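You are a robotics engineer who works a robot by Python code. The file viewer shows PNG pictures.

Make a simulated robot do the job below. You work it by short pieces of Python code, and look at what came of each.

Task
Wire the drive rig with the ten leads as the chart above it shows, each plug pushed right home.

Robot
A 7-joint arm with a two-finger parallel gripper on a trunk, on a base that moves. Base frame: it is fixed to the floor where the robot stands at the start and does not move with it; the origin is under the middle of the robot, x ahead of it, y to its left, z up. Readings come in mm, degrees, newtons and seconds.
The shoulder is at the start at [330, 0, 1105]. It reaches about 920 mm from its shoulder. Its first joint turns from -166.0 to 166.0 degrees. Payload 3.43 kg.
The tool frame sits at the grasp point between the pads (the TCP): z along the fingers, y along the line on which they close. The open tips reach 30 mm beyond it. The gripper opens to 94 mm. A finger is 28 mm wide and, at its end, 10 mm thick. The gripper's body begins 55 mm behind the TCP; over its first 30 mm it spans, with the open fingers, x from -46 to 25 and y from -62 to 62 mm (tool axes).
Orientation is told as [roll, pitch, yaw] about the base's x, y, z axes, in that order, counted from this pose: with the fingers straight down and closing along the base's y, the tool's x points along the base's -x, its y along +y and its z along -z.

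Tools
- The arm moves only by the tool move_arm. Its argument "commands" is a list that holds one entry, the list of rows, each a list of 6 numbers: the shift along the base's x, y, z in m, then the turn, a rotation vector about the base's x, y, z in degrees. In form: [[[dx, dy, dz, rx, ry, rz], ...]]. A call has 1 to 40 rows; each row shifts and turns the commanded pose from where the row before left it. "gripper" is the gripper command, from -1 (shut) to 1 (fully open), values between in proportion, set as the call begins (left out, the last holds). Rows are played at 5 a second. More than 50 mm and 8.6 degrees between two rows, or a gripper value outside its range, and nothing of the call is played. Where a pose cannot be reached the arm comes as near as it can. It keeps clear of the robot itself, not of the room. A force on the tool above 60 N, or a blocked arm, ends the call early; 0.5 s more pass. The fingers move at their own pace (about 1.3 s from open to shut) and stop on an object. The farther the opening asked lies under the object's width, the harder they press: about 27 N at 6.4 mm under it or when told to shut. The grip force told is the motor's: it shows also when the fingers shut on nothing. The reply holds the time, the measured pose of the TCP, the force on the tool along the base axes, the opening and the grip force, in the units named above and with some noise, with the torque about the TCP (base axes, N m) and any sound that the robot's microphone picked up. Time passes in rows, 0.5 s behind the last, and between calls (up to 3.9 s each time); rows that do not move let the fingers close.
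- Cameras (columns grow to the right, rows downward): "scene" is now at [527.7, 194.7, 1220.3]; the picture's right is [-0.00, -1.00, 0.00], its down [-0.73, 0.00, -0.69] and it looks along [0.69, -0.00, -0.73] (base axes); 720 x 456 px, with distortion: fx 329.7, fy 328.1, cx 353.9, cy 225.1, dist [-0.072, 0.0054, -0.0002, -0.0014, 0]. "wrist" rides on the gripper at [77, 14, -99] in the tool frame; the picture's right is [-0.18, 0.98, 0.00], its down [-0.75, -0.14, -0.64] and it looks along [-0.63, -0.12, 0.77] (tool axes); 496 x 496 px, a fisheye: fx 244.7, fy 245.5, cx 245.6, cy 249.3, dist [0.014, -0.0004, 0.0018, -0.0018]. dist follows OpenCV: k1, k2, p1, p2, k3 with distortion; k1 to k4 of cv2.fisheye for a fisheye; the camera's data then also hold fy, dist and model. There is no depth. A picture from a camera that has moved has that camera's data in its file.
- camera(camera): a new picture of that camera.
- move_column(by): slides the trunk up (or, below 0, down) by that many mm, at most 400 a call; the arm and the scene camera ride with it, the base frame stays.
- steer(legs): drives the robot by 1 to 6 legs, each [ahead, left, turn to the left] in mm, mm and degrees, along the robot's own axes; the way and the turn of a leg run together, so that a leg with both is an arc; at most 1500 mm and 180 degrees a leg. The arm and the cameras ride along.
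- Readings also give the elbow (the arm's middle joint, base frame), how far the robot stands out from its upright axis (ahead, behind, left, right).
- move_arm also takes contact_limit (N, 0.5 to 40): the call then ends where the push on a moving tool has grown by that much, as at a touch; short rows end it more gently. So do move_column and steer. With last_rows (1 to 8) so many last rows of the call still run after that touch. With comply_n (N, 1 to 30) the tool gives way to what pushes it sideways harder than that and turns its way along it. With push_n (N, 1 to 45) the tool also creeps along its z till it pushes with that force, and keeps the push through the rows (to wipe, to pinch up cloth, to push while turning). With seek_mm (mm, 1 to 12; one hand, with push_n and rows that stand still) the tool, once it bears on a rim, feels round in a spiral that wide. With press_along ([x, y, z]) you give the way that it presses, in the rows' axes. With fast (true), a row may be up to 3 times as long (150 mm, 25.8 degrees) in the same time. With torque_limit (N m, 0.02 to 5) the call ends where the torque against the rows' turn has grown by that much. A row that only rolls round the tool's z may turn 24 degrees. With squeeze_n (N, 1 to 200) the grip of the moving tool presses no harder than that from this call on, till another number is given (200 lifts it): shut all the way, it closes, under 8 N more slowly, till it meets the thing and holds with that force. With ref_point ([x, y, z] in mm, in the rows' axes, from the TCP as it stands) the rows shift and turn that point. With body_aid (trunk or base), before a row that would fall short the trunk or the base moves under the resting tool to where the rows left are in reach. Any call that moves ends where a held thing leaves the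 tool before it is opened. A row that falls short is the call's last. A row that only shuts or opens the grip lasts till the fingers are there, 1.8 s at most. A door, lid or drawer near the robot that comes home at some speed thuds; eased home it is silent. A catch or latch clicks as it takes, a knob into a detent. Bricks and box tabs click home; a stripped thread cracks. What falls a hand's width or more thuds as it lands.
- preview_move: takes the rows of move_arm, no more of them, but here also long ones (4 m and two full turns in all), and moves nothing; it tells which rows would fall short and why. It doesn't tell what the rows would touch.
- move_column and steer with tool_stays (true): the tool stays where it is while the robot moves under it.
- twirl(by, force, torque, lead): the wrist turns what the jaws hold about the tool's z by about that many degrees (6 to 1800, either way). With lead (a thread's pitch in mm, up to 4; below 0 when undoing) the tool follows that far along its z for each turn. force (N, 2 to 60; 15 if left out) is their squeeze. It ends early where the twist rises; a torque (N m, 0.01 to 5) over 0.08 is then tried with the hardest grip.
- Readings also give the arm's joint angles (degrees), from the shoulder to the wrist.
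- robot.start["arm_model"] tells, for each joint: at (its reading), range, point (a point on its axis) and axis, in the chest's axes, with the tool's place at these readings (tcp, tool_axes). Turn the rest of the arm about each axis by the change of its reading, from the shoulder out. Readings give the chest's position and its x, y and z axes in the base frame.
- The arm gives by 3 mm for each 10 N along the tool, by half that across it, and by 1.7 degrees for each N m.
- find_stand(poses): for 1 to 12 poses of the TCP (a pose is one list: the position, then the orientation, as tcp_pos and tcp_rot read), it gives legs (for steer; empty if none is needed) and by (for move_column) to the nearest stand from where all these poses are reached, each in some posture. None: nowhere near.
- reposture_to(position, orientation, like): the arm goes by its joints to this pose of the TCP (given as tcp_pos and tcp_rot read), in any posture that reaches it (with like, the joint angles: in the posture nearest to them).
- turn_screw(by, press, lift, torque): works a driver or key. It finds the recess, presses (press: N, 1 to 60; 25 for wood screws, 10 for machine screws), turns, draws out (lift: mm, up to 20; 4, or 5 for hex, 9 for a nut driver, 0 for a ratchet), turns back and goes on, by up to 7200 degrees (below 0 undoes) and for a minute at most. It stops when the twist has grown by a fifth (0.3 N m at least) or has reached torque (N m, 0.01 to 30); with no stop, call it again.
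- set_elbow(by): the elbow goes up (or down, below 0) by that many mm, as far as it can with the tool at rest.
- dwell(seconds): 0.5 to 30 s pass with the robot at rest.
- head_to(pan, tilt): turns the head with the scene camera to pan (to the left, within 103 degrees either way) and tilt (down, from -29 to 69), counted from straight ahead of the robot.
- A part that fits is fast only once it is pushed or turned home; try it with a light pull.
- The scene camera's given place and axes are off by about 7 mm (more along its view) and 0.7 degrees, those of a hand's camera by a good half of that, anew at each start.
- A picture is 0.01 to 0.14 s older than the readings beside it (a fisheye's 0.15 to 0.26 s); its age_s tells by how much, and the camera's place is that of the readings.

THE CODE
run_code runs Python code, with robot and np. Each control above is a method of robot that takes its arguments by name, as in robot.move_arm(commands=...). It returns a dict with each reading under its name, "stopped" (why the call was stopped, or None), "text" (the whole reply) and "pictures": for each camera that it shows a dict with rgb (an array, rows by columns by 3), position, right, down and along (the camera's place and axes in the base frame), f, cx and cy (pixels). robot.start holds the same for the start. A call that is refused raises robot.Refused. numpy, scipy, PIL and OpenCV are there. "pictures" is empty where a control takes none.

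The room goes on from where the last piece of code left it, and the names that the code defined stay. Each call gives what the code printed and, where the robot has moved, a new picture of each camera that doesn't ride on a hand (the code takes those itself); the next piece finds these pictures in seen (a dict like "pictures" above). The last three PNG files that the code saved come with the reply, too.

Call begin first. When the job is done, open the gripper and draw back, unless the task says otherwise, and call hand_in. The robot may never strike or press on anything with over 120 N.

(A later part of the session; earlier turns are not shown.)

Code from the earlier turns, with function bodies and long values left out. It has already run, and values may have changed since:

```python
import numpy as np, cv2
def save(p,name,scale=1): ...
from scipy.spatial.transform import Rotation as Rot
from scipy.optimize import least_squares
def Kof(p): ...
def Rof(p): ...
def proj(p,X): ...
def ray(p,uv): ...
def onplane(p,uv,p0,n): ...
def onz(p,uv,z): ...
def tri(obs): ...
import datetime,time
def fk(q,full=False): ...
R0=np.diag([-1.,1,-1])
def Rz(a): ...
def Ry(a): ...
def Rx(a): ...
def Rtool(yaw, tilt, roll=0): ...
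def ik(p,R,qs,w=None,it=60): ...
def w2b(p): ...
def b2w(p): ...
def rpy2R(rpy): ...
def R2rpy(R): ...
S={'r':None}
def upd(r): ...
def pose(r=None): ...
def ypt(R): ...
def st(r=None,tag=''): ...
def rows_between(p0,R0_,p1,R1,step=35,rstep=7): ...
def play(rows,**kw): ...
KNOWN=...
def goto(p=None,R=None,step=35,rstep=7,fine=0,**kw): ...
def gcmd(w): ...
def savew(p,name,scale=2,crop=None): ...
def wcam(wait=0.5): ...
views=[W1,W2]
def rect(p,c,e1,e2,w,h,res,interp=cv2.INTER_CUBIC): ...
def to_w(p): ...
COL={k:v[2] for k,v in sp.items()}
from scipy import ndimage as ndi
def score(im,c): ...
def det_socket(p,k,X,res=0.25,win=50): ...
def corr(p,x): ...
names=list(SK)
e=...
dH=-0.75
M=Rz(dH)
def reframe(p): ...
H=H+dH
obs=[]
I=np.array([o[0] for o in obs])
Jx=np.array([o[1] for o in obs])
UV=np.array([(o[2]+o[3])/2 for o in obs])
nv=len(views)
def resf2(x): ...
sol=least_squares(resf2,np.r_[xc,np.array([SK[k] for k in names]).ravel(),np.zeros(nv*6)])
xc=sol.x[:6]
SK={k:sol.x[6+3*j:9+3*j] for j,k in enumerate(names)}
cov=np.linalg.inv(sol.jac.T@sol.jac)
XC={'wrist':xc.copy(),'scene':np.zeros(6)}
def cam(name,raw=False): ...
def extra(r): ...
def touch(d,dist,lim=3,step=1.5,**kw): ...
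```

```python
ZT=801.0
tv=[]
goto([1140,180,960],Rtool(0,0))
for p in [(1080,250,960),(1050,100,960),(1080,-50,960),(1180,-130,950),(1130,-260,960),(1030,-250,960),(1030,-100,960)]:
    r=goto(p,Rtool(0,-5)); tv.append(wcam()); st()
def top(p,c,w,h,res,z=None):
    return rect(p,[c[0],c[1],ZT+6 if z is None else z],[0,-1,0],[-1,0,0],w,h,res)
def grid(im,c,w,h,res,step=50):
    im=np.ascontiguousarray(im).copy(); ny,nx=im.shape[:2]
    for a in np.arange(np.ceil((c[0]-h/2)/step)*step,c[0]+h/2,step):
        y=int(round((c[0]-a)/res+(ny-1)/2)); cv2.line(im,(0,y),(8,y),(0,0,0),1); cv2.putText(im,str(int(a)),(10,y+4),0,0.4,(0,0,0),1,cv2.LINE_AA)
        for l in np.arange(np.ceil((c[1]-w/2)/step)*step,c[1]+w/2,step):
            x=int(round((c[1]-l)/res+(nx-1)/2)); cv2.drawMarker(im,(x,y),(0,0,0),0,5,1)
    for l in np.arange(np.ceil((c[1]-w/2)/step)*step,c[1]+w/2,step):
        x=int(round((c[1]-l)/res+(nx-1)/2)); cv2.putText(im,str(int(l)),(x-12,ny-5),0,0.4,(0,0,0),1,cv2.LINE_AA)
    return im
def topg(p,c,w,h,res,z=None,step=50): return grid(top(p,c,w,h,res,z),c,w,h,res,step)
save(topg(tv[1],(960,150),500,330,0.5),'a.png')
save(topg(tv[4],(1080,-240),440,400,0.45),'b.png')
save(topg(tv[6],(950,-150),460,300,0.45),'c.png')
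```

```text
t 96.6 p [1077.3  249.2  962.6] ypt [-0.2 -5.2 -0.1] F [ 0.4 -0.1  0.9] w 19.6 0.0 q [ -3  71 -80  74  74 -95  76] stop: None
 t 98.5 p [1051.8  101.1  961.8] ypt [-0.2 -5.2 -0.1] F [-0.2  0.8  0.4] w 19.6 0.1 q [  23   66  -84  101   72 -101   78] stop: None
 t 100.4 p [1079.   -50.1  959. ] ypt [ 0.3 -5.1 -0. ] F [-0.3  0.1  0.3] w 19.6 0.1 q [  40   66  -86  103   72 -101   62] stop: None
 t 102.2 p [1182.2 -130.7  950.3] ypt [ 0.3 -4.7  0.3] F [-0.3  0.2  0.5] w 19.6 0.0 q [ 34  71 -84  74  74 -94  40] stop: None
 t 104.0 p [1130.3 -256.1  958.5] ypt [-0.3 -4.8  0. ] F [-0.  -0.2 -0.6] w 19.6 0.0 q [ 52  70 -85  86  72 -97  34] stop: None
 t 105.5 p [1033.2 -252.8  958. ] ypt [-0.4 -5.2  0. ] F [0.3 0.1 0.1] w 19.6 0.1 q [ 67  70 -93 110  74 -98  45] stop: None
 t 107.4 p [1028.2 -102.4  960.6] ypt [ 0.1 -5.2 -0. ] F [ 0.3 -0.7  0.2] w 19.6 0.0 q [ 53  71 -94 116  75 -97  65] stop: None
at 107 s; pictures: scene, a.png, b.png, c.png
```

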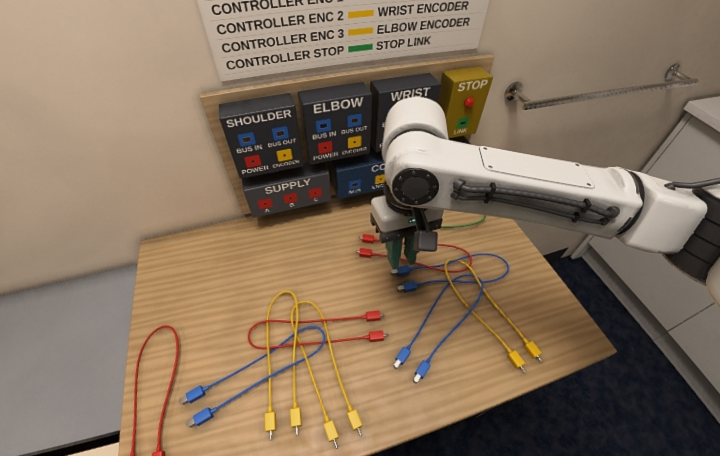

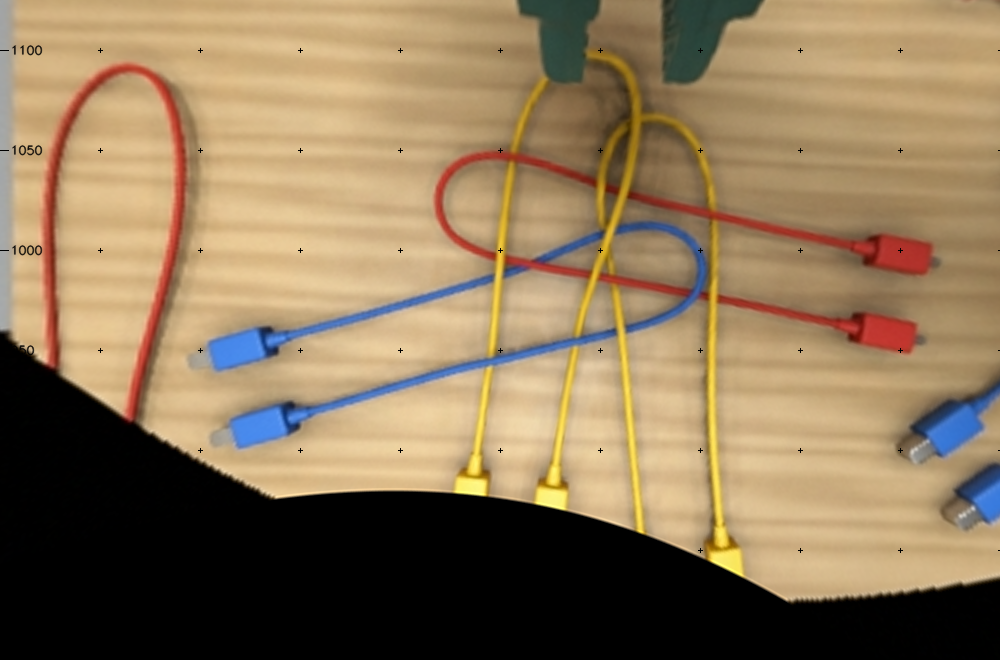

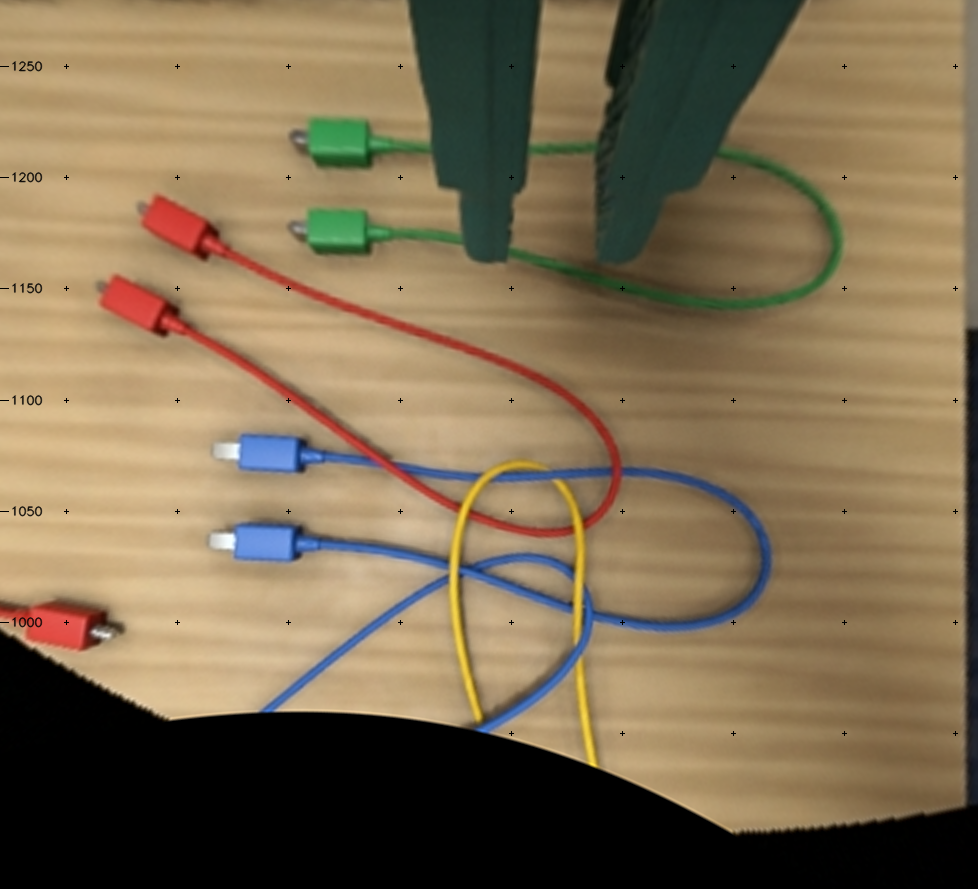

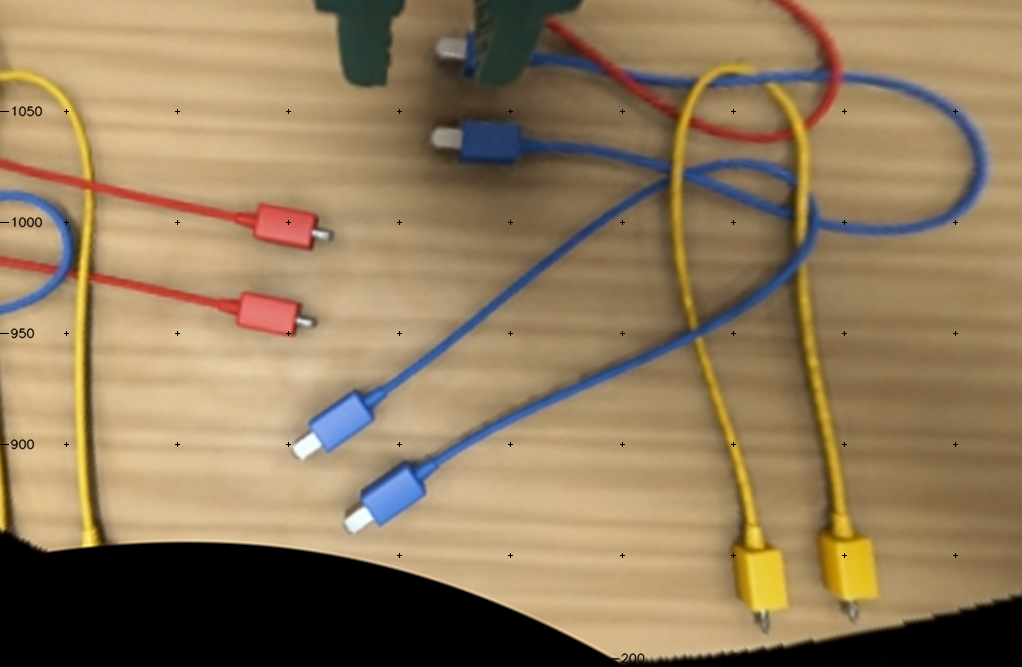

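```python
def persp(p,X,size=400,fov=60.,up=(0,0,1)):
    # virtual pinhole view toward X, fov = width in mm at the target
    X=np.array(X,float); d=X-p['position']; d/=np.linalg.norm(d)
    e1=np.cross(d,up); e1/=np.linalg.norm(e1); e2=np.cross(d,e1)
    return rect(p,X,e1,e2,fov,fov,fov/size)
# socket holes, averaged over the near views
tiles=[]
for k in ('BUS','SHout','STOP','LINK','B','ENC2'):
    acc=[];ds=[]
    for i,p in enumerate(views):
        q=corr(p,xc+sol.x[66:].reshape(-1,6)[i])
        if det_socket(q,k,SK[k]) is not None:
            acc.append(rect(q,SK[k],[0,-1,0],[0,0,-1],30,30,0.1).astype(float)); ds.append(np.linalg.norm(q['position']-SK[k]))
    o=np.argsort(ds)[:4]; tiles.append(np.mean([acc[i] for i in o],0).astype(np.uint8))
save(np.vstack([np.hstack(tiles[:3]),np.hstack(tiles[3:])]),'a.png')
goto([1100,-150,930],Rtool(-45,25)); st()
goto([1110,-160,875],Rtool(-80,45)); st()
V1=wcam(); savew(V1,'w.png')
save(np.hstack([persp(V1,[1058,-130,808],500,90),persp(V1,[1195,-160,808],500,90)]),'b.png')
```

```text
t 109.5 p [1097.7 -149.1  928.8] ypt [-44.6  25.1   0. ] F [ 0.8  0.8 -0.4] w 19.6 0.1 q [  52   64 -102  111   38  -96  107] stop: None
 t 111.0 p [1108.8 -160.3  877.8] ypt [-80.4  44.9  -0.2] F [ 1.1  0.3 -0.1] w 19.6 0.1 q [  36   58 -102   87   28 -113  137] stop: None
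at 112 s; pictures: scene, a.png, w.png, b.png
```

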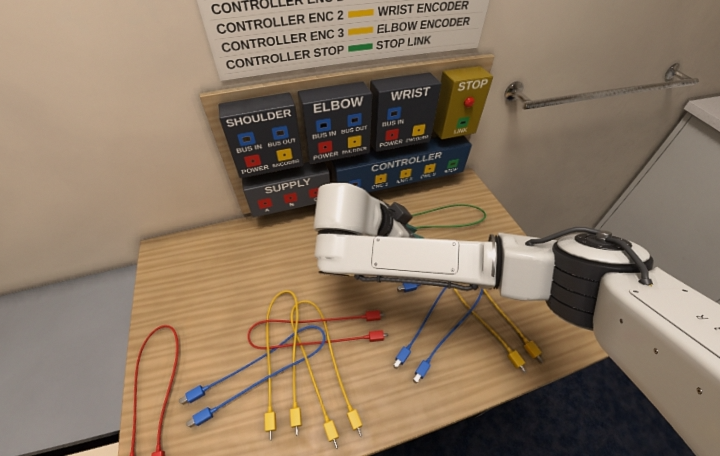

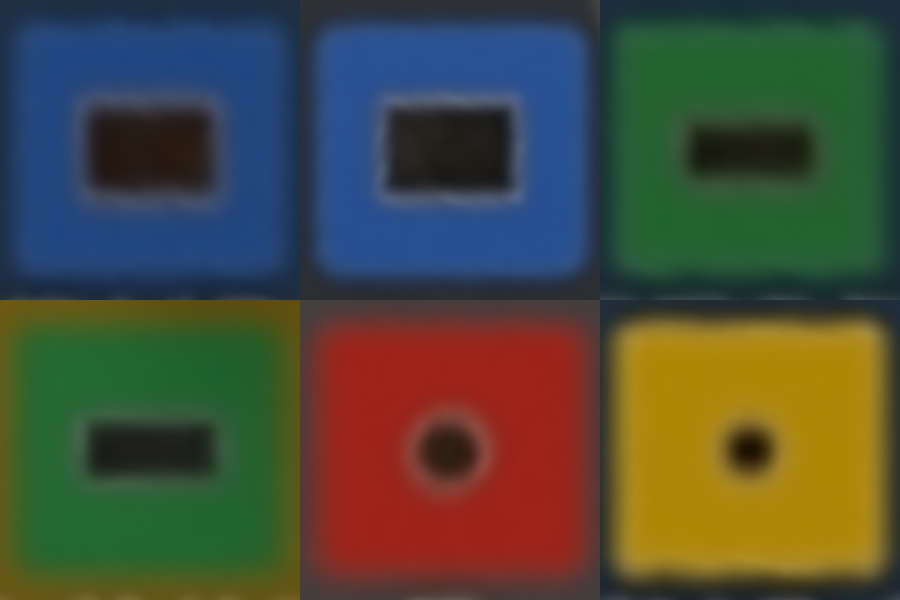

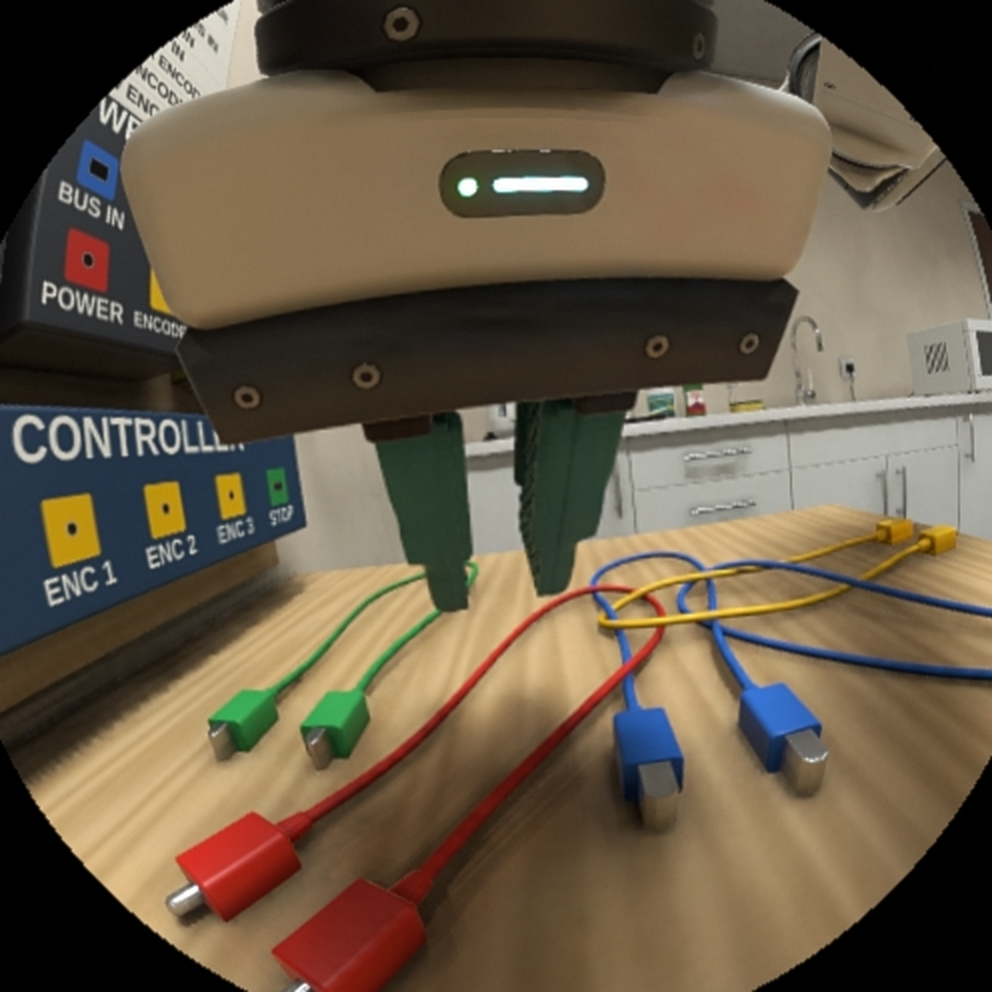

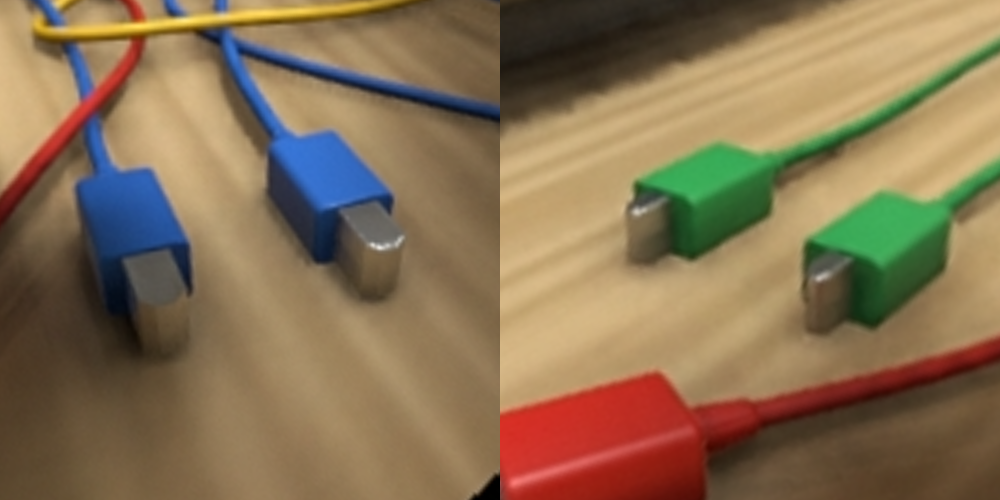

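```python
goto([1100,-150,960],Rtool(-40,20)); goto([1060,-130,1000],Rtool(0,10)); st()
from scipy.optimize import minimize
def soft(im,c):
    f=im.astype(float)+4; r,g,b=f[...,0],f[...,1],f[...,2]
    if c=='r': s=(r-g)/(r+g); lo,hi=0.2,0.5
    elif c=='y': s=(np.minimum(g,r*1.1)-b)/(g+b); lo,hi=0.3,0.62; s=np.where(g>0.55*r,s,0)
    elif c=='b': s=(b-r)/(b+r); lo,hi=-0.15,0.3; s=np.where(b>g*0.95,s,np.minimum(s,0))
    else: s=(g-r)/(g+r); lo,hi=-0.02,0.35; s=np.where(g>1.35*b,s,-1)
    return np.clip((s-lo)/(hi-lo),0,1)
DIM={c:[26.,15.,15.] for c in 'rybg'}
TIP={'r':(9.5,5.5,5.5),'y':(14,3.5,3.5),'b':(13,8,11.7),'g':(9,4.5,12)}
def boxpts(x0,x1,w,h): return np.array([[x,y*w/2,z*h/2] for x in (x0,x1) for y in (-1,1) for z in (-1,1)])
def plug_parts(c,dim=None):
    L,W,Hh=dim if dim is not None else DIM[c]
    ang=np.linspace(0,2*np.pi,8,endpoint=False)
    sr=np.array([[x,r*np.cos(a),r*np.sin(a)] for x,r in ((-L/2,3.5),(-L/2-10,2.6)) for a in ang])
    return boxpts(-L/2,L/2,W,Hh),sr,boxpts(L/2,L/2+TIP[c][0],TIP[c][1],TIP[c][2])
class Patch:
    def __init__(s,p,X,fov=70,size=200):
        X=np.array(X,float); s.C=p['position']; d=X-s.C; s.D=np.linalg.norm(d); s.d=d/s.D
        up=p['down']; e1=np.cross(s.d,up); s.e1=e1/np.linalg.norm(e1); s.e2=np.cross(s.d,s.e1); s.res=fov/size; s.n=size
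        s.im=rect(p,X,s.e1,s.e2,fov,fov,s.res); s.valid=s.im.max(2)>6
        yy,xx=np.mgrid[:size,:size]; s.xy=np.stack([xx.ravel(),yy.ravel()],1).astype(np.float32)
    def pr(s,X):
        v=np.atleast_2d(X)-s.C; z=v@s.d
        return np.stack([v@s.e1/z,v@s.e2/z],1)*s.D/s.res+(s.n-1)/2
    def sd(s,X):
        h=cv2.convexHull(s.pr(X).astype(np.float32))[:,0]; e=np.roll(h,-1,0)-h; n=np.stack([e[:,1],-e[:,0]],1); n/=np.linalg.norm(n,axis=1,keepdims=True)+1e-9
        if ((h.mean(0)-h[0])@n[0])>0: n=-n
        return (s.xy@n.T-(h*n).sum(1)).max(1).reshape(s.n,s.n)*s.res
    def draw(s,parts,scale=2):
        im=cv2.resize(s.im,None,fx=scale,fy=scale,interpolation=cv2.INTER_CUBIC)
        for P in parts:
            h=cv2.convexHull(((s.pr(P)+.5)*scale-.5).astype(np.float32))
            cv2.polylines(im,[np.round(h*16).astype(np.int32)],True,(255,255,255),1,cv2.LINE_AA,4)
        return im
def place(parts,X,R): return [P@R.T+X for P in parts]
def plug_res(pa,m,parts,blur=0.5):
    d=np.minimum(pa.sd(parts[0]),pa.sd(parts[1])); mod=1/(1+np.exp(np.clip(d/blur*2,-30,30)))
    return mod,d
def fit_plug(ps,c,X,yaw,free='',verbose=True,pitch=0,roll=0):
    X=np.array([X[0],X[1],ZT+DIM[c][2]/2 if len(X)<3 else X[2]]); x=np.r_[X,yaw,pitch,roll,DIM[c]]
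    idx=[0,1,3]+([2] if 'z' in free else [])+([4] if 'p' in free else [])+([5] if 'r' in free else [])+([6,7,8] if 'd' in free else [])
    def parts(x): return place(plug_parts(c,x[6:9]),x[:3],Rz(x[3])@Ry(-x[4])@Rx(x[5]))
    for blur,band in ((3,9),(1.2,4),(0.5,2.5)):
        pas=[Patch(p,x[:3],70,140) for p in ps]; ms=[soft(pa.im,c) for pa in pas]; ws=[]
        if blur>1: ms=[ndi.gaussian_filter(m,blur/pa.res*0.7) for m,pa in zip(ms,pas)]
        for pa in pas:
            pp=parts(x); d=np.minimum(pa.sd(pp[0]),pa.sd(pp[1])); w=(d<band)&pa.valid
            if blur<3: w&=pa.sd(pp[2])>0.8
            ws.append(w)
        def f(v):
            y=x.copy(); y[idx]=v; pp=parts(y)
            return np.concatenate([(plug_res(pa,m,pp,blur)[0]-m)[w] for pa,m,w in zip(pas,ms,ws)])
        so=least_squares(lambda v:f(v-1000+x[idx]),np.full(len(idx),1000.),diff_step=1e-4,max_nfev=25); x[idx]=so.x-1000+x[idx]
    rms=np.sqrt(np.mean(so.fun**2))
    if verbose: print(c,np.round(x,1),'rms',round(rms,3))
    return x,np.hstack([pa.draw(parts(x)) for pa in pas])
t0=time.time(); out=[]
for c,X,yaw,ps in [('r',(1143,-82),62,[tv[3],tv[4],V1,tv[2]]),('b',(1036,-140),90,[tv[4],tv[5],V1,tv[3]]),('g',(1176,-172),90,[tv[2],tv[4],V1,corr(views[2],xc)]),('r',(998,-48),-100,[tv[1],tv[2],tv[6],tv[5]])]:
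    x,im=fit_plug(ps,c,X,yaw,'zd'); out.append(im)
save(np.vstack(out),'a.png'); print(time.time()-t0)
```

```text
t 115.5 p [1060.3 -129.2  997.1] ypt [-0.   9.8  0.4] F [0.3 0.3 0.6] w 19.6 0.1 q [ 58  73 -94 121  65 -90  64] stop: None
r [1142.2  -83.4  807.1   63.4    0.     0.    24.8   14.6   11.8] rms 0.411
b [1035.8 -142.5  806.9   87.2    0.     0.    27.9   15.1   10.9] rms 0.21
g [1175.8 -172.5  807.9   87.7    0.     0.    24.9   13.2   11.8] rms 0.171
r [ 998.4  -48.8  804.5 -101.     0.     0.    26.    14.7    9.2] rms 0.284
28.28962254524231
at 115 s; pictures: scene, a.png
```

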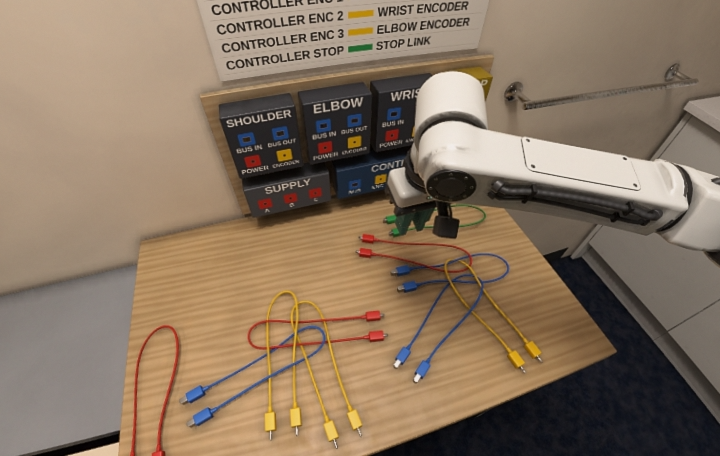

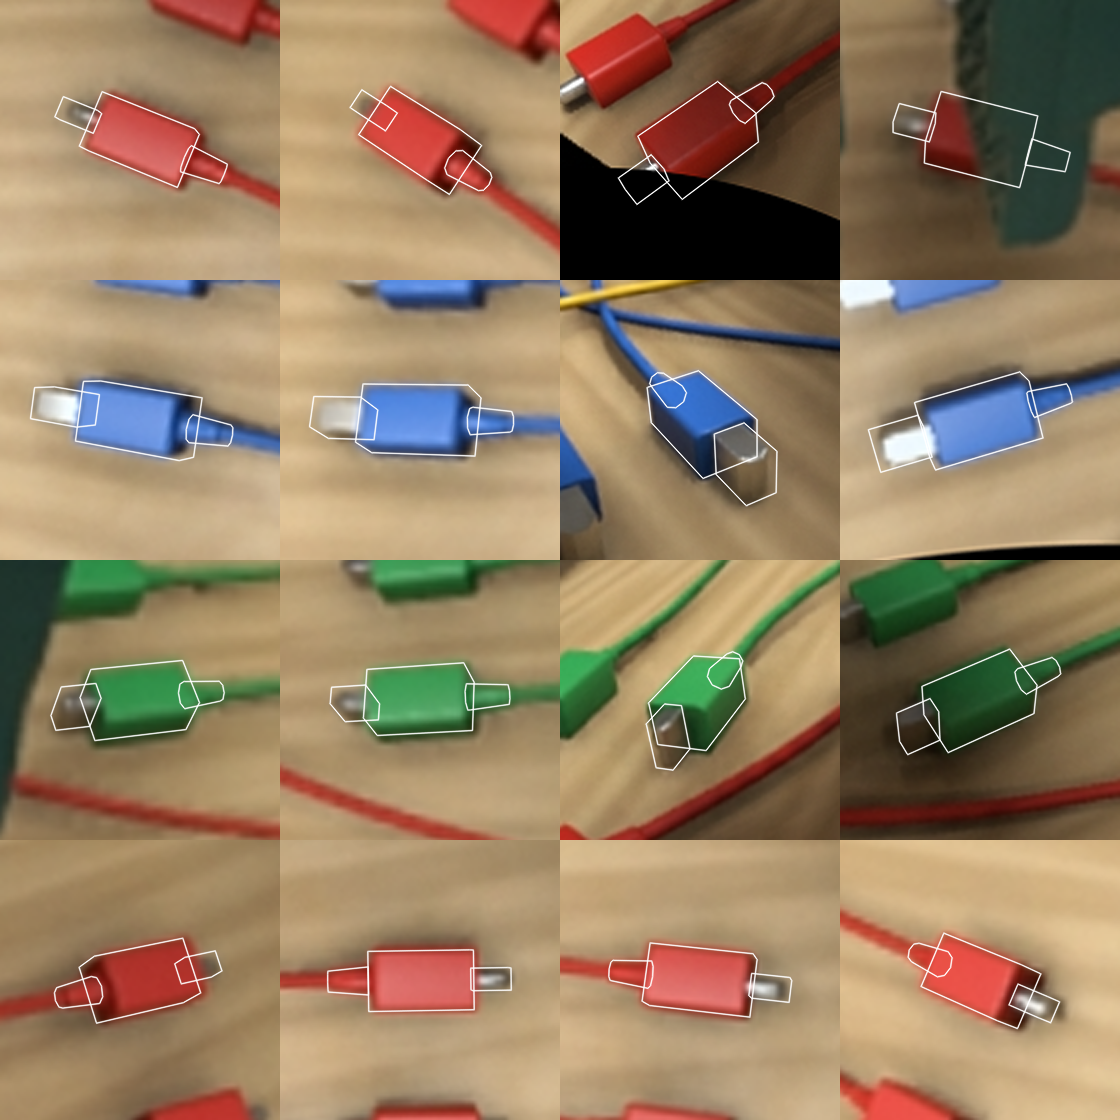

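```python
ZT=800.6
DIM={'r':[26.,15.,12.],'y':[26.,15.,12.],'b':[27.,15.,12.],'g':[26.,14.,12.]}
def path_rows(wps,step=35,rstep=7,start=None):
    p0,R0_=start or pose(); rows=[]
    for p,R in wps:
        p=np.array(p,float); rows+=rows_between(p0,R0_,p,R,step,rstep); p0,R0_=p,R
    return rows
def yawpath(p1,y1,t1,r1=0,n=None,y0=None,p0=None,t0=None,r0=None):
    # waypoints that interpolate place, yaw, tilt and roll from the present pose
    pc,Rc=pose(); a=ytr(Rc)
    p0=pc if p0 is None else np.array(p0,float)
    y0=a[0] if y0 is None else y0; t0=a[1] if t0 is None else t0; r0=a[2] if r0 is None else r0
    n=n or max(1,int(np.ceil(max(abs(y1-y0),abs(t1-t0),abs(r1-r0))/20)))
    return [(p0+(np.array(p1,float)-p0)*s,Rtool(y0+(y1-y0)*s,t0+(t1-t0)*s,r0+(r1-r0)*s)) for s in np.linspace(0,1,n+1)[1:]]
def ytr(R):
    y,ro,p=Rot.from_matrix(R@R0.T).as_euler('ZXY',degrees=True)
    if y<-105: y+=360
    return np.array([y,-p,ro])
def prev(wps):
    rows=path_rows(wps,step=400,rstep=30)
    r=robot.preview_move(commands=[[[float(x) for x in r] for r in rows]]); print(r['text'])
r=upd(robot.move_column(by=-80)); st(); print(b2w(r['chest position']))
wps=yawpath([930,330,950],180,15)+[([875,378,870],Rtool(180,35)),([875,378,833],Rtool(180,35))]
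prev(wps)
```

```text
t 117.0 p [1059.9 -128.9  919. ] ypt [-0.1  9.8  0.4] F [-0.3 -0.4 -0.7] w 19.6 0.0 q [ 58  73 -94 121  65 -90  64] stop: None
[ 567.83 -107.03 1200.7 ]
every row is in reach
at 117 s; pictures: scene
```

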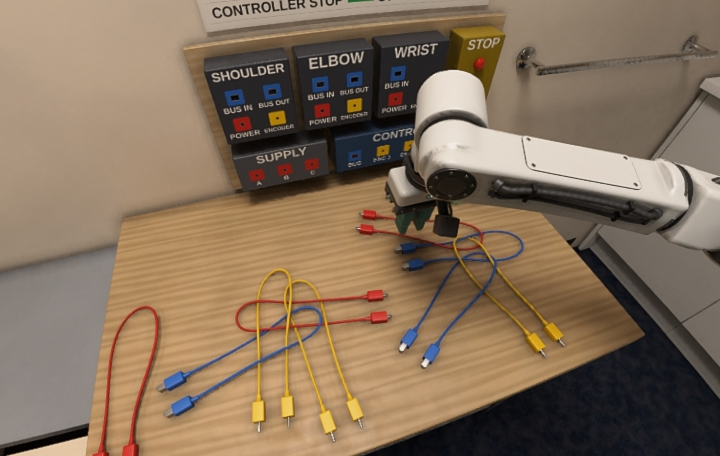

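```python
def run(wps,step=35,rstep=7,**kw): return play(path_rows(wps,step,rstep),**kw)
def elb(): return np.round(b2w(S['r']['elbow']))
run([([1040,-100,960],Rtool(0,10))]+yawpath([870,350,920],180,10,p0=[1040,-100,960]),gripper=gcmd(32)); st(); print(elb())
goto([835,370,890],Rtool(180,10)); st()
U1=wcam(); savew(U1,'w.png',1.5)
save(topg(U1,(890,360),160,160,0.25,step=20),'a.png')
```

```text
t 124.0 p [869.4 349.6 921.3] ypt [179.9  10.1   0.2] F [-0.3 -0.8  0.2] w 31.7 0.0 q [-11  81 -92  97  90 -86 -71] stop: None
[ 920.    9. 1142.]
 t 124.9 p [833.4 371.1 890.2] ypt [179.9   9.5  -0.1] F [ 0.3 -0.2  0.1] w 31.7 0.1 q [-15  78 -94  97  86 -84 -67] stop: None
at 125 s; pictures: scene, w.png, a.png
```

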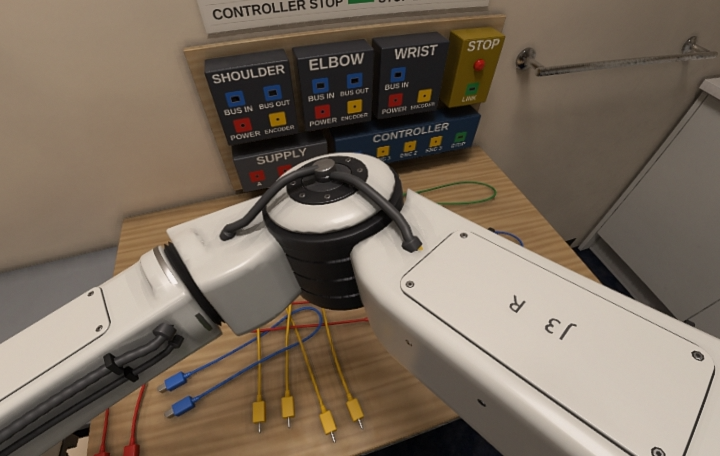

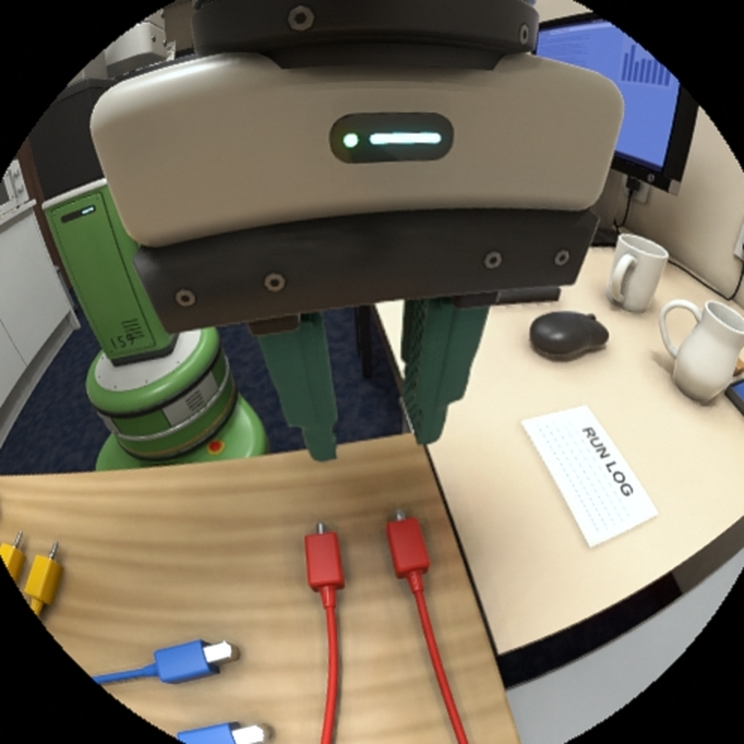

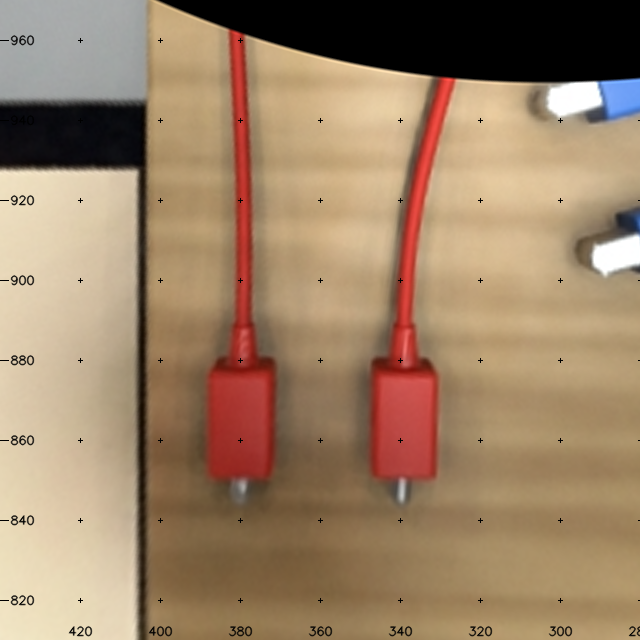

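```python
FL,FW=30.5,13.5
def grasp_pose(X,yaw,tilt,c,clear=1.0,gap=2.5):
    R=Rtool(yaw,tilt); f=Rz(yaw)[:,0]
    back=gap+2*FW*np.cos(np.radians(tilt))
    corner=np.array([X[0],X[1],ZT+clear])+f*(DIM[c][0]/2-back)
    return corner-FL*R[:,2]-FW*R[:,0],R
def settle(p,R,n=3,tol=0.3,atol=0.25):
    for _ in range(n):
        p0,R0_=pose()
        if np.linalg.norm(p-p0)<tol and np.degrees(Rot.from_matrix(R@R0_.T).magnitude())<atol: break
        r=play(rows_between(p0,R0_,p,R)+[[0]*6])
        if r['stopped']: break
x,im=fit_plug([U1],'r',(865,380),180)
pg,Rg=grasp_pose(x,x[3],35,'r'); print(pg)
goto(pg+[0,0,30],Rg); settle(pg+[0,0,30],Rg); st()
U2=wcam()
x2,im2=fit_plug([U2],'r',x[:2],x[3])
x3,im3=fit_plug([U1,U2],'r',x[:2],x[3],'zd')
save(np.hstack([im,im2,im3]),'a.png')
```

```text
r [866.  379.3 806.6 179.5   0.    0.   26.   15.   12. ] rms 0.141
[884.08 379.2  834.33]
 t 128.1 p [884.2 377.6 865.7] ypt [179.8  34.9   0. ] F [ 0.  -0.3  0. ] w 31.7 0.0 q [-21  72 -83  64 106 -91 -95] stop: None
r [865.2 380.1 806.6 179.3   0.    0.   26.   15.   12. ] rms 0.167
r [866.3 379.7 807.3 179.3   0.    0.   26.5  14.9  10.6] rms 0.185
at 129 s; pictures: scene, a.png
```

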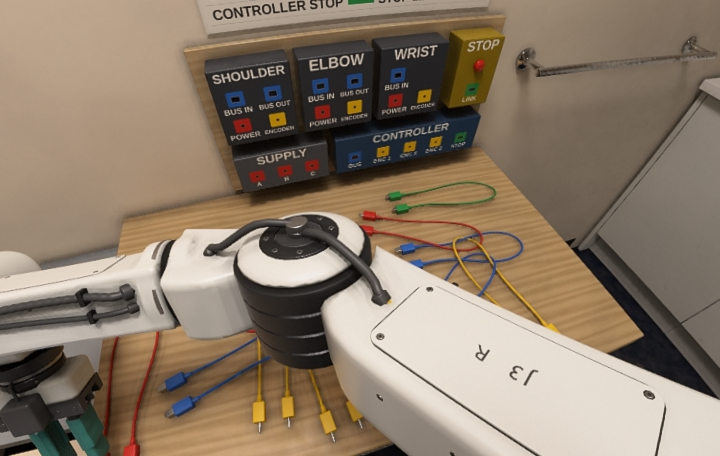

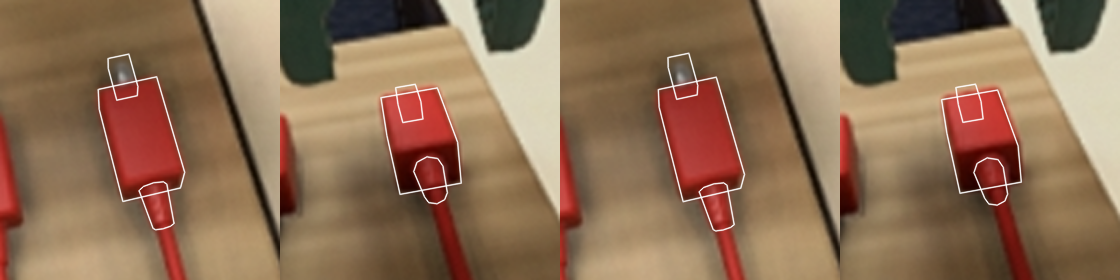

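```python
tgt=pg+[0,0,30]
for i in range(3):
    upd(robot.dwell(seconds=0.5)); print('idle',pose()[0]-tgt,ytr(pose()[1]))
for d in [(0,0,0),(0,.5,0),(0,.5,0),(0,.5,0),(0,.5,0),(0,-.5,0),(0,-.5,0),(0,-.5,0),(0,-.5,0),(0,0,-.5),(0,0,-.5),(0,0,-.5),(0,0,-.5),(0,0,.5),(0,0,.5),(0,0,.5),(0,0,.5),(0,0,0),(0,0,0)]:
    r=play([list(w2b(d)/1000)+[0,0,0]]); a=pose()[0]-tgt
    upd(robot.dwell(seconds=0.5)); print(d,a,pose()[0]-tgt,ytr(pose()[1]),b2w(S['r']['chest position']))
```

```text
idle [-0.   -0.79  1.77] [179.75  34.9    0.  ]
idle [-0.   -0.79  1.77] [179.75  34.9    0.  ]
idle [-0.   -0.79  1.77] [179.75  34.9    0.  ]
  >> mean force: [0.12, -0.05, 0.03]
(0, 0, 0) [-0.   -0.79  1.77] [-0.   -0.79  1.77] [179.75  34.9    0.  ] [ 568.22 -106.3  1203.7 ]
(0, 0.5, 0) [-0.   -0.79  1.77] [-0.   -0.79  1.77] [179.75  34.9    0.  ] [ 568.22 -106.3  1203.7 ]
(0, 0.5, 0) [-0.86  1.17  1.67] [-0.79  1.05  1.77] [179.75  34.9    0.  ] [ 568.22 -106.3  1203.7 ]
(0, 0.5, 0) [-0.54  1.2   1.47] [-0.64  1.22  1.37] [179.75  34.9    0.  ] [ 568.22 -106.3  1203.7 ]
(0, 0.5, 0) [-0.46  2.82  1.87] [-0.24  2.87  2.07] [179.75  34.9    0.  ] [ 568.22 -106.3  1203.7 ]
(0, -0.5, 0) [0.38 0.35 2.77] [0.28 0.38 2.67] [179.75  34.9    0.  ] [ 568.22 -106.3  1203.7 ]
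(0, -0.5, 0) [0.28 0.38 2.67] [0.28 0.38 2.67] [179.75  34.9    0.  ] [ 568.22 -106.3  1203.7 ]
(0, -0.5, 0) [-0.71  0.11  0.97] [-0.71  0.11  0.87] [179.75  34.9    0.  ] [ 568.22 -106.3  1203.7 ]
(0, -0.5, 0) [0.09 0.01 3.07] [0.21 0.09 2.77] [179.75  34.9    0.  ] [ 568.22 -106.3  1203.7 ]
(0, 0, -0.5) [0.02 0.55 0.77] [0.14 0.62 0.87] [179.75  34.9    0.  ] [ 568.22 -106.3  1203.7 ]
(0, 0, -0.5) [0.38 0.77 0.67] [0.28 0.79 0.47] [179.75  34.9    0.  ] [ 568.22 -106.3  1203.7 ]
(0, 0, -0.5) [0.72 0.06 0.47] [0.75 0.16 0.37] [179.75  34.9    0.  ] [ 568.22 -106.3  1203.7 ]
(0, 0, -0.5) [0.72 0.06 0.37] [0.75 0.16 0.37] [179.75  34.9    0.  ] [ 568.22 -106.3  1203.7 ]
(0, 0, 0.5) [0.75 0.16 0.37] [0.75 0.16 0.37] [179.75  34.9    0.  ] [ 568.22 -106.3  1203.7 ]
(0, 0, 0.5) [-1.07 -1.35  0.47] [-1.07 -1.35  0.37] [179.75  34.9    0.  ] [ 568.22 -106.3  1203.7 ]
(0, 0, 0.5) [-1.07 -1.35  0.37] [-1.07 -1.35  0.37] [179.75  34.9    0.  ] [ 568.22 -106.3  1203.7 ]
(0, 0, 0.5) [-0.97 -1.38  0.97] [-0.87 -1.4   0.77] [179.75  34.9    0.  ] [ 568.22 -106.3  1203.7 ]
  >> mean force: [0.19, 0.0, 0.05]
(0, 0, 0) [-0.87 -1.4   0.77] [-0.87 -1.4   0.77] [179.75  34.9    0.  ] [ 568.22 -106.3  1203.7 ]
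  >> mean force: [-0.43, 0.47, 0.17]
(0, 0, 0) [-0.87 -1.4   0.77] [-0.87 -1.4   0.77] [179.75  34.9    0.  ] [ 568.22 -106.3  1203.7 ]
at 147 s; pictures: scene
```

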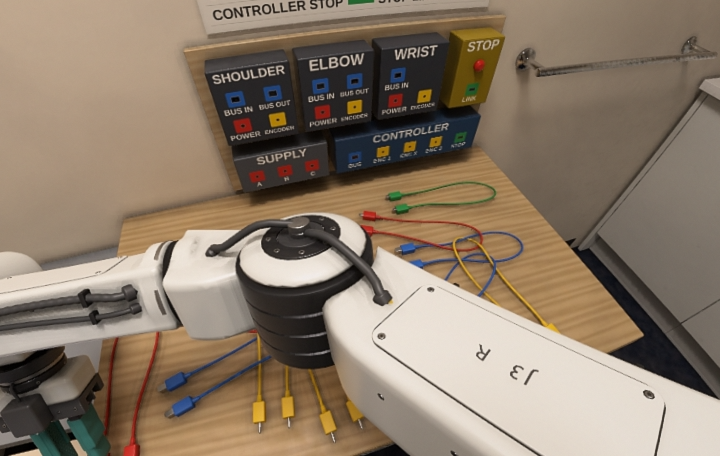

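```python
S['cmd']=pose()
def resync(): S['cmd']=pose()
def play(rows,**kw):
    rows=[[float(x) for x in r] for r in rows]
    for i in range(0,len(rows),40):
        rr=rows[i:i+40]
        r=upd(robot.move_arm(commands=[rr],**kw))
        p,R=S['cmd']
        for w in rr: p=p+b2w(w[:3])*1000; R=Rot.from_rotvec(b2w(w[3:]),degrees=True).as_matrix()@R
        pm,Rm=pose(); e=np.linalg.norm(pm-p); rv=Rot.from_matrix(Rm@R.T).as_rotvec()
        if r['stopped'] or 'push_n' in kw or 'comply_n' in kw or e>6 or np.degrees(np.linalg.norm(rv))>2:
            if not r['stopped'] and 'push_n' not in kw and 'comply_n' not in kw: print('  off by',pm-p,np.degrees(rv))
            S['cmd']=(pm,Rm)
        elif np.abs(rr).max()>0:
            g=0.25 if np.linalg.norm(b2w(r['force']))<3 else 0
            S['cmd']=(p+g*(pm-p),Rot.from_rotvec(g*rv).as_matrix()@R)
        S['extra']=extra(r)
        if r['stopped']: break
    ex=' | '.join(s for s in S['extra'].split(' | ') if not s.startswith('mean force'))
    if ex: print('  >>',ex.replace("the force on the tool changed by as much as was asked; the commanded pose now lies on the row's line, as far along as the tool got",'touch'))
    return r
def path_rows(wps,step=35,rstep=7,start=None):
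    p0,R0_=start or S['cmd']; rows=[]
    for p,R in wps:
        p=np.array(p,float); rows+=rows_between(p0,R0_,p,R,step,rstep); p0,R0_=p,R
    return rows
def goto(p=None,R=None,step=35,rstep=7,**kw):
    p=S['cmd'][0] if p is None else p; R=S['cmd'][1] if R is None else R
    return run([(p,R)],step,rstep,**kw)
def rel(d,step=35,**kw): return goto(S['cmd'][0]+np.array(d,float),None,step,**kw)
def st(tag='',r=None):
    r=r or S['r']; p,R=pose(r)
    print(tag,'p',np.round(p,1),'ytr',np.round(ytr(R),1),'F',np.round(b2w(r.get('mean force',r['force'])),1),'w',r['grip_width'],r['grip_force'],'q',np.round(r['joint angles']).astype(int))
def hold(s=0.5): upd(robot.dwell(seconds=s))
xp=np.array([866.0,379.6,806.6]); yawp=179.4
pg,Rg=grasp_pose(xp,yawp,35,'r')
goto(pg+[0,0,20],Rg); goto(pg+[0,0,5],Rg,step=8); st('above')
touch([0,0,-1],10,lim=2.5,step=1); hold(); st('touch')
rel([0,0,1.2]); hold(); st('up')
play([[0]*6]*2,gripper=-1); hold(); st('shut')
G1=cam('wrist')
pT,RT=pose()
pa=Patch(G1,xp,70,280); save(np.hstack([cv2.resize(pa.im,None,fx=2,fy=2),pa.draw(place(plug_parts('r'),xp,Rz(yawp)))]),'a.png')
```

```text
above p [884.3 379.3 843.6] ytr [179.3  35.    0.1] F [ 0.1 -1.3 -0.9] w 31.7 0.1 q [-22  71 -84  60 106 -90 -97]
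  >> stopped in row 10: touch
touch p [883.5 380.  832.2] ytr [179.4  34.9   0.1] F [-1.  -0.7  1.5] w 31.3 0.0 q [-22  70 -84  59 105 -89 -98]
up p [883.7 381.5 834.4] ytr [179.3  35.    0. ] F [ 0.2 -0.1 -0.3] w 31.7 0.1 q [-23  70 -84  59 105 -90 -98]
shut p [883.8 381.7 834.1] ytr [179.3  35.    0.1] F [-0.   0.1  0.6] w 14.9 26.9 q [-23  70 -84  59 105 -90 -98]
at 155 s; pictures: scene, a.png
```

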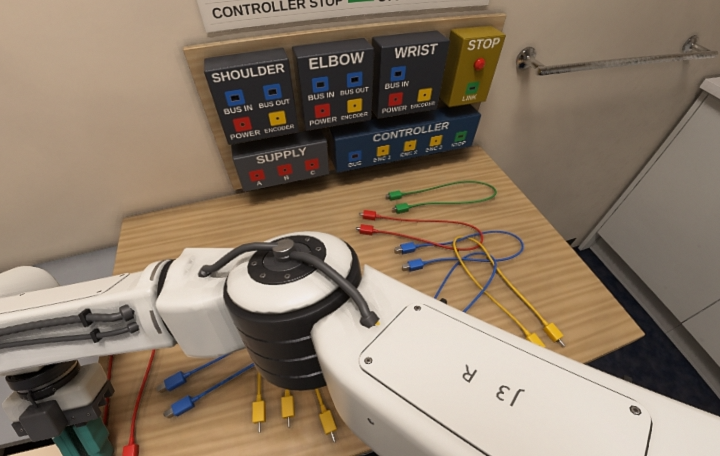

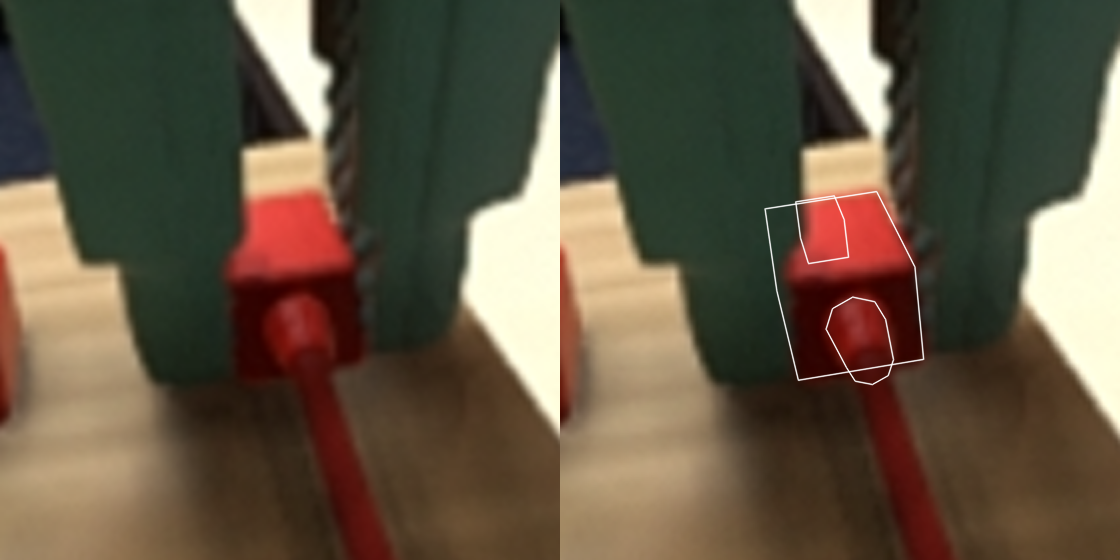

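```python
def fingermask(im):
    f=im.astype(float)+4; r,g,b=f[...,0],f[...,1],f[...,2]
    return ndi.binary_dilation((g>r*1.12)&(g<b*1.55)&(g>b*0.95)&(g<130),iterations=2)
def fit_hand(p,c,Xh,Rh,sig=(0.7,2,1.5,2.0),verbose=True,roll_free=False):
    # Xh,Rh: plug pose in the tool frame; free: along, side, up (plug axes), pitch
    pT,RT=p['tcp']; X0=pT+RT@Xh; R0_=RT@Rh
    pa=Patch(p,X0,50,125); m=soft(pa.im,c); fm=fingermask(pa.im)
    def PR(v): return X0+R0_@v[:3],R0_@Ry(-v[3])
    v=np.zeros(4)
    # near finger hides one side
    for blur,band in ((1.0,4),(0.45,2.5)):
        pp=place(plug_parts(c),*PR(v)); d=np.minimum(pa.sd(pp[0]),pa.sd(pp[1]))
        w=(d<band)&~fm
        Xc,Rc=PR(v); cab=np.array([[x,y,z] for x in (-DIM[c][0]/2-9,-DIM[c][0]/2-30) for y in (-4,4) for z in (-4,2)])@Rc.T+Xc
        w&=pa.sd(cab)>0
        if blur<1: w&=~((pa.sd(pp[2])<0.8)&(d>-0.5))
        mm=ndi.gaussian_filter(m,blur/pa.res*0.5) if blur>=1 else m
        def f(u):
            u=u-1000; return np.r_[((plug_res(pa,mm,place(plug_parts(c),*PR(u)),blur)[0]-mm)[w])/0.8,u/np.array(sig)]
        so=least_squares(f,v+1000,diff_step=5e-5,max_nfev=20); v=so.x-1000
    X,R=PR(v)
    if verbose: print('hand fit d(along,side,up,pitch)',np.round(v,1),'rms',round(np.sqrt(np.mean(so.fun[:-4]**2))*0.8,3),'Xh',np.round((X-pT)@RT,1))
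    return (X-pT)@RT,RT.T@R,pa.draw(place(plug_parts(c),X,R),3)
def hand_from_table(xp):
    pT,RT=pose(); a=ytr(RT); Xh=(np.array(xp[:3])-pT)@RT; Xh[1]=0
    return Xh,RT.T@Rz(a[0])
Xh,Rh=hand_from_table(xp); print(Xh)
Xh1,Rh1,i1=fit_hand(G1,'r',Xh,Rh)
rel([0,0,50],step=12); st()
G2=wcam(); Xh2,Rh2,i2=fit_hand(G2,'r',Xh,Rh)
run(yawpath([1000,290,930],90,25)); st()
Sx=cam('scene')
save(np.hstack([i1,i2]),'a.png'); savew(wcam(),'w.png',1.5)
```

```text
[ 1.18  0.   32.75]
hand fit d(along,side,up,pitch) [-0.2  2.  -0.3  1.2] rms 0.165 Xh [ 1.6  2.  32.9]
 p [884.7 378.1 883.4] ytr [179.3  35.    0. ] F [ 0.5 -0.2 -0.1] w 14.9 26.7 q [-20  73 -82  66 106 -92 -93]
hand fit d(along,side,up,pitch) [ 0.4 -0.7  1.1 -1.2] rms 0.209 Xh [ 0.2 -0.7 32.1]
 p [1001.   290.3  929.1] ytr [90.  25.3  0. ] F [0.4 0.6 0.1] w 14.9 26.6 q [ 11  76 -91 105  74 -67   6]
at 161 s; pictures: scene, a.png, w.png
```

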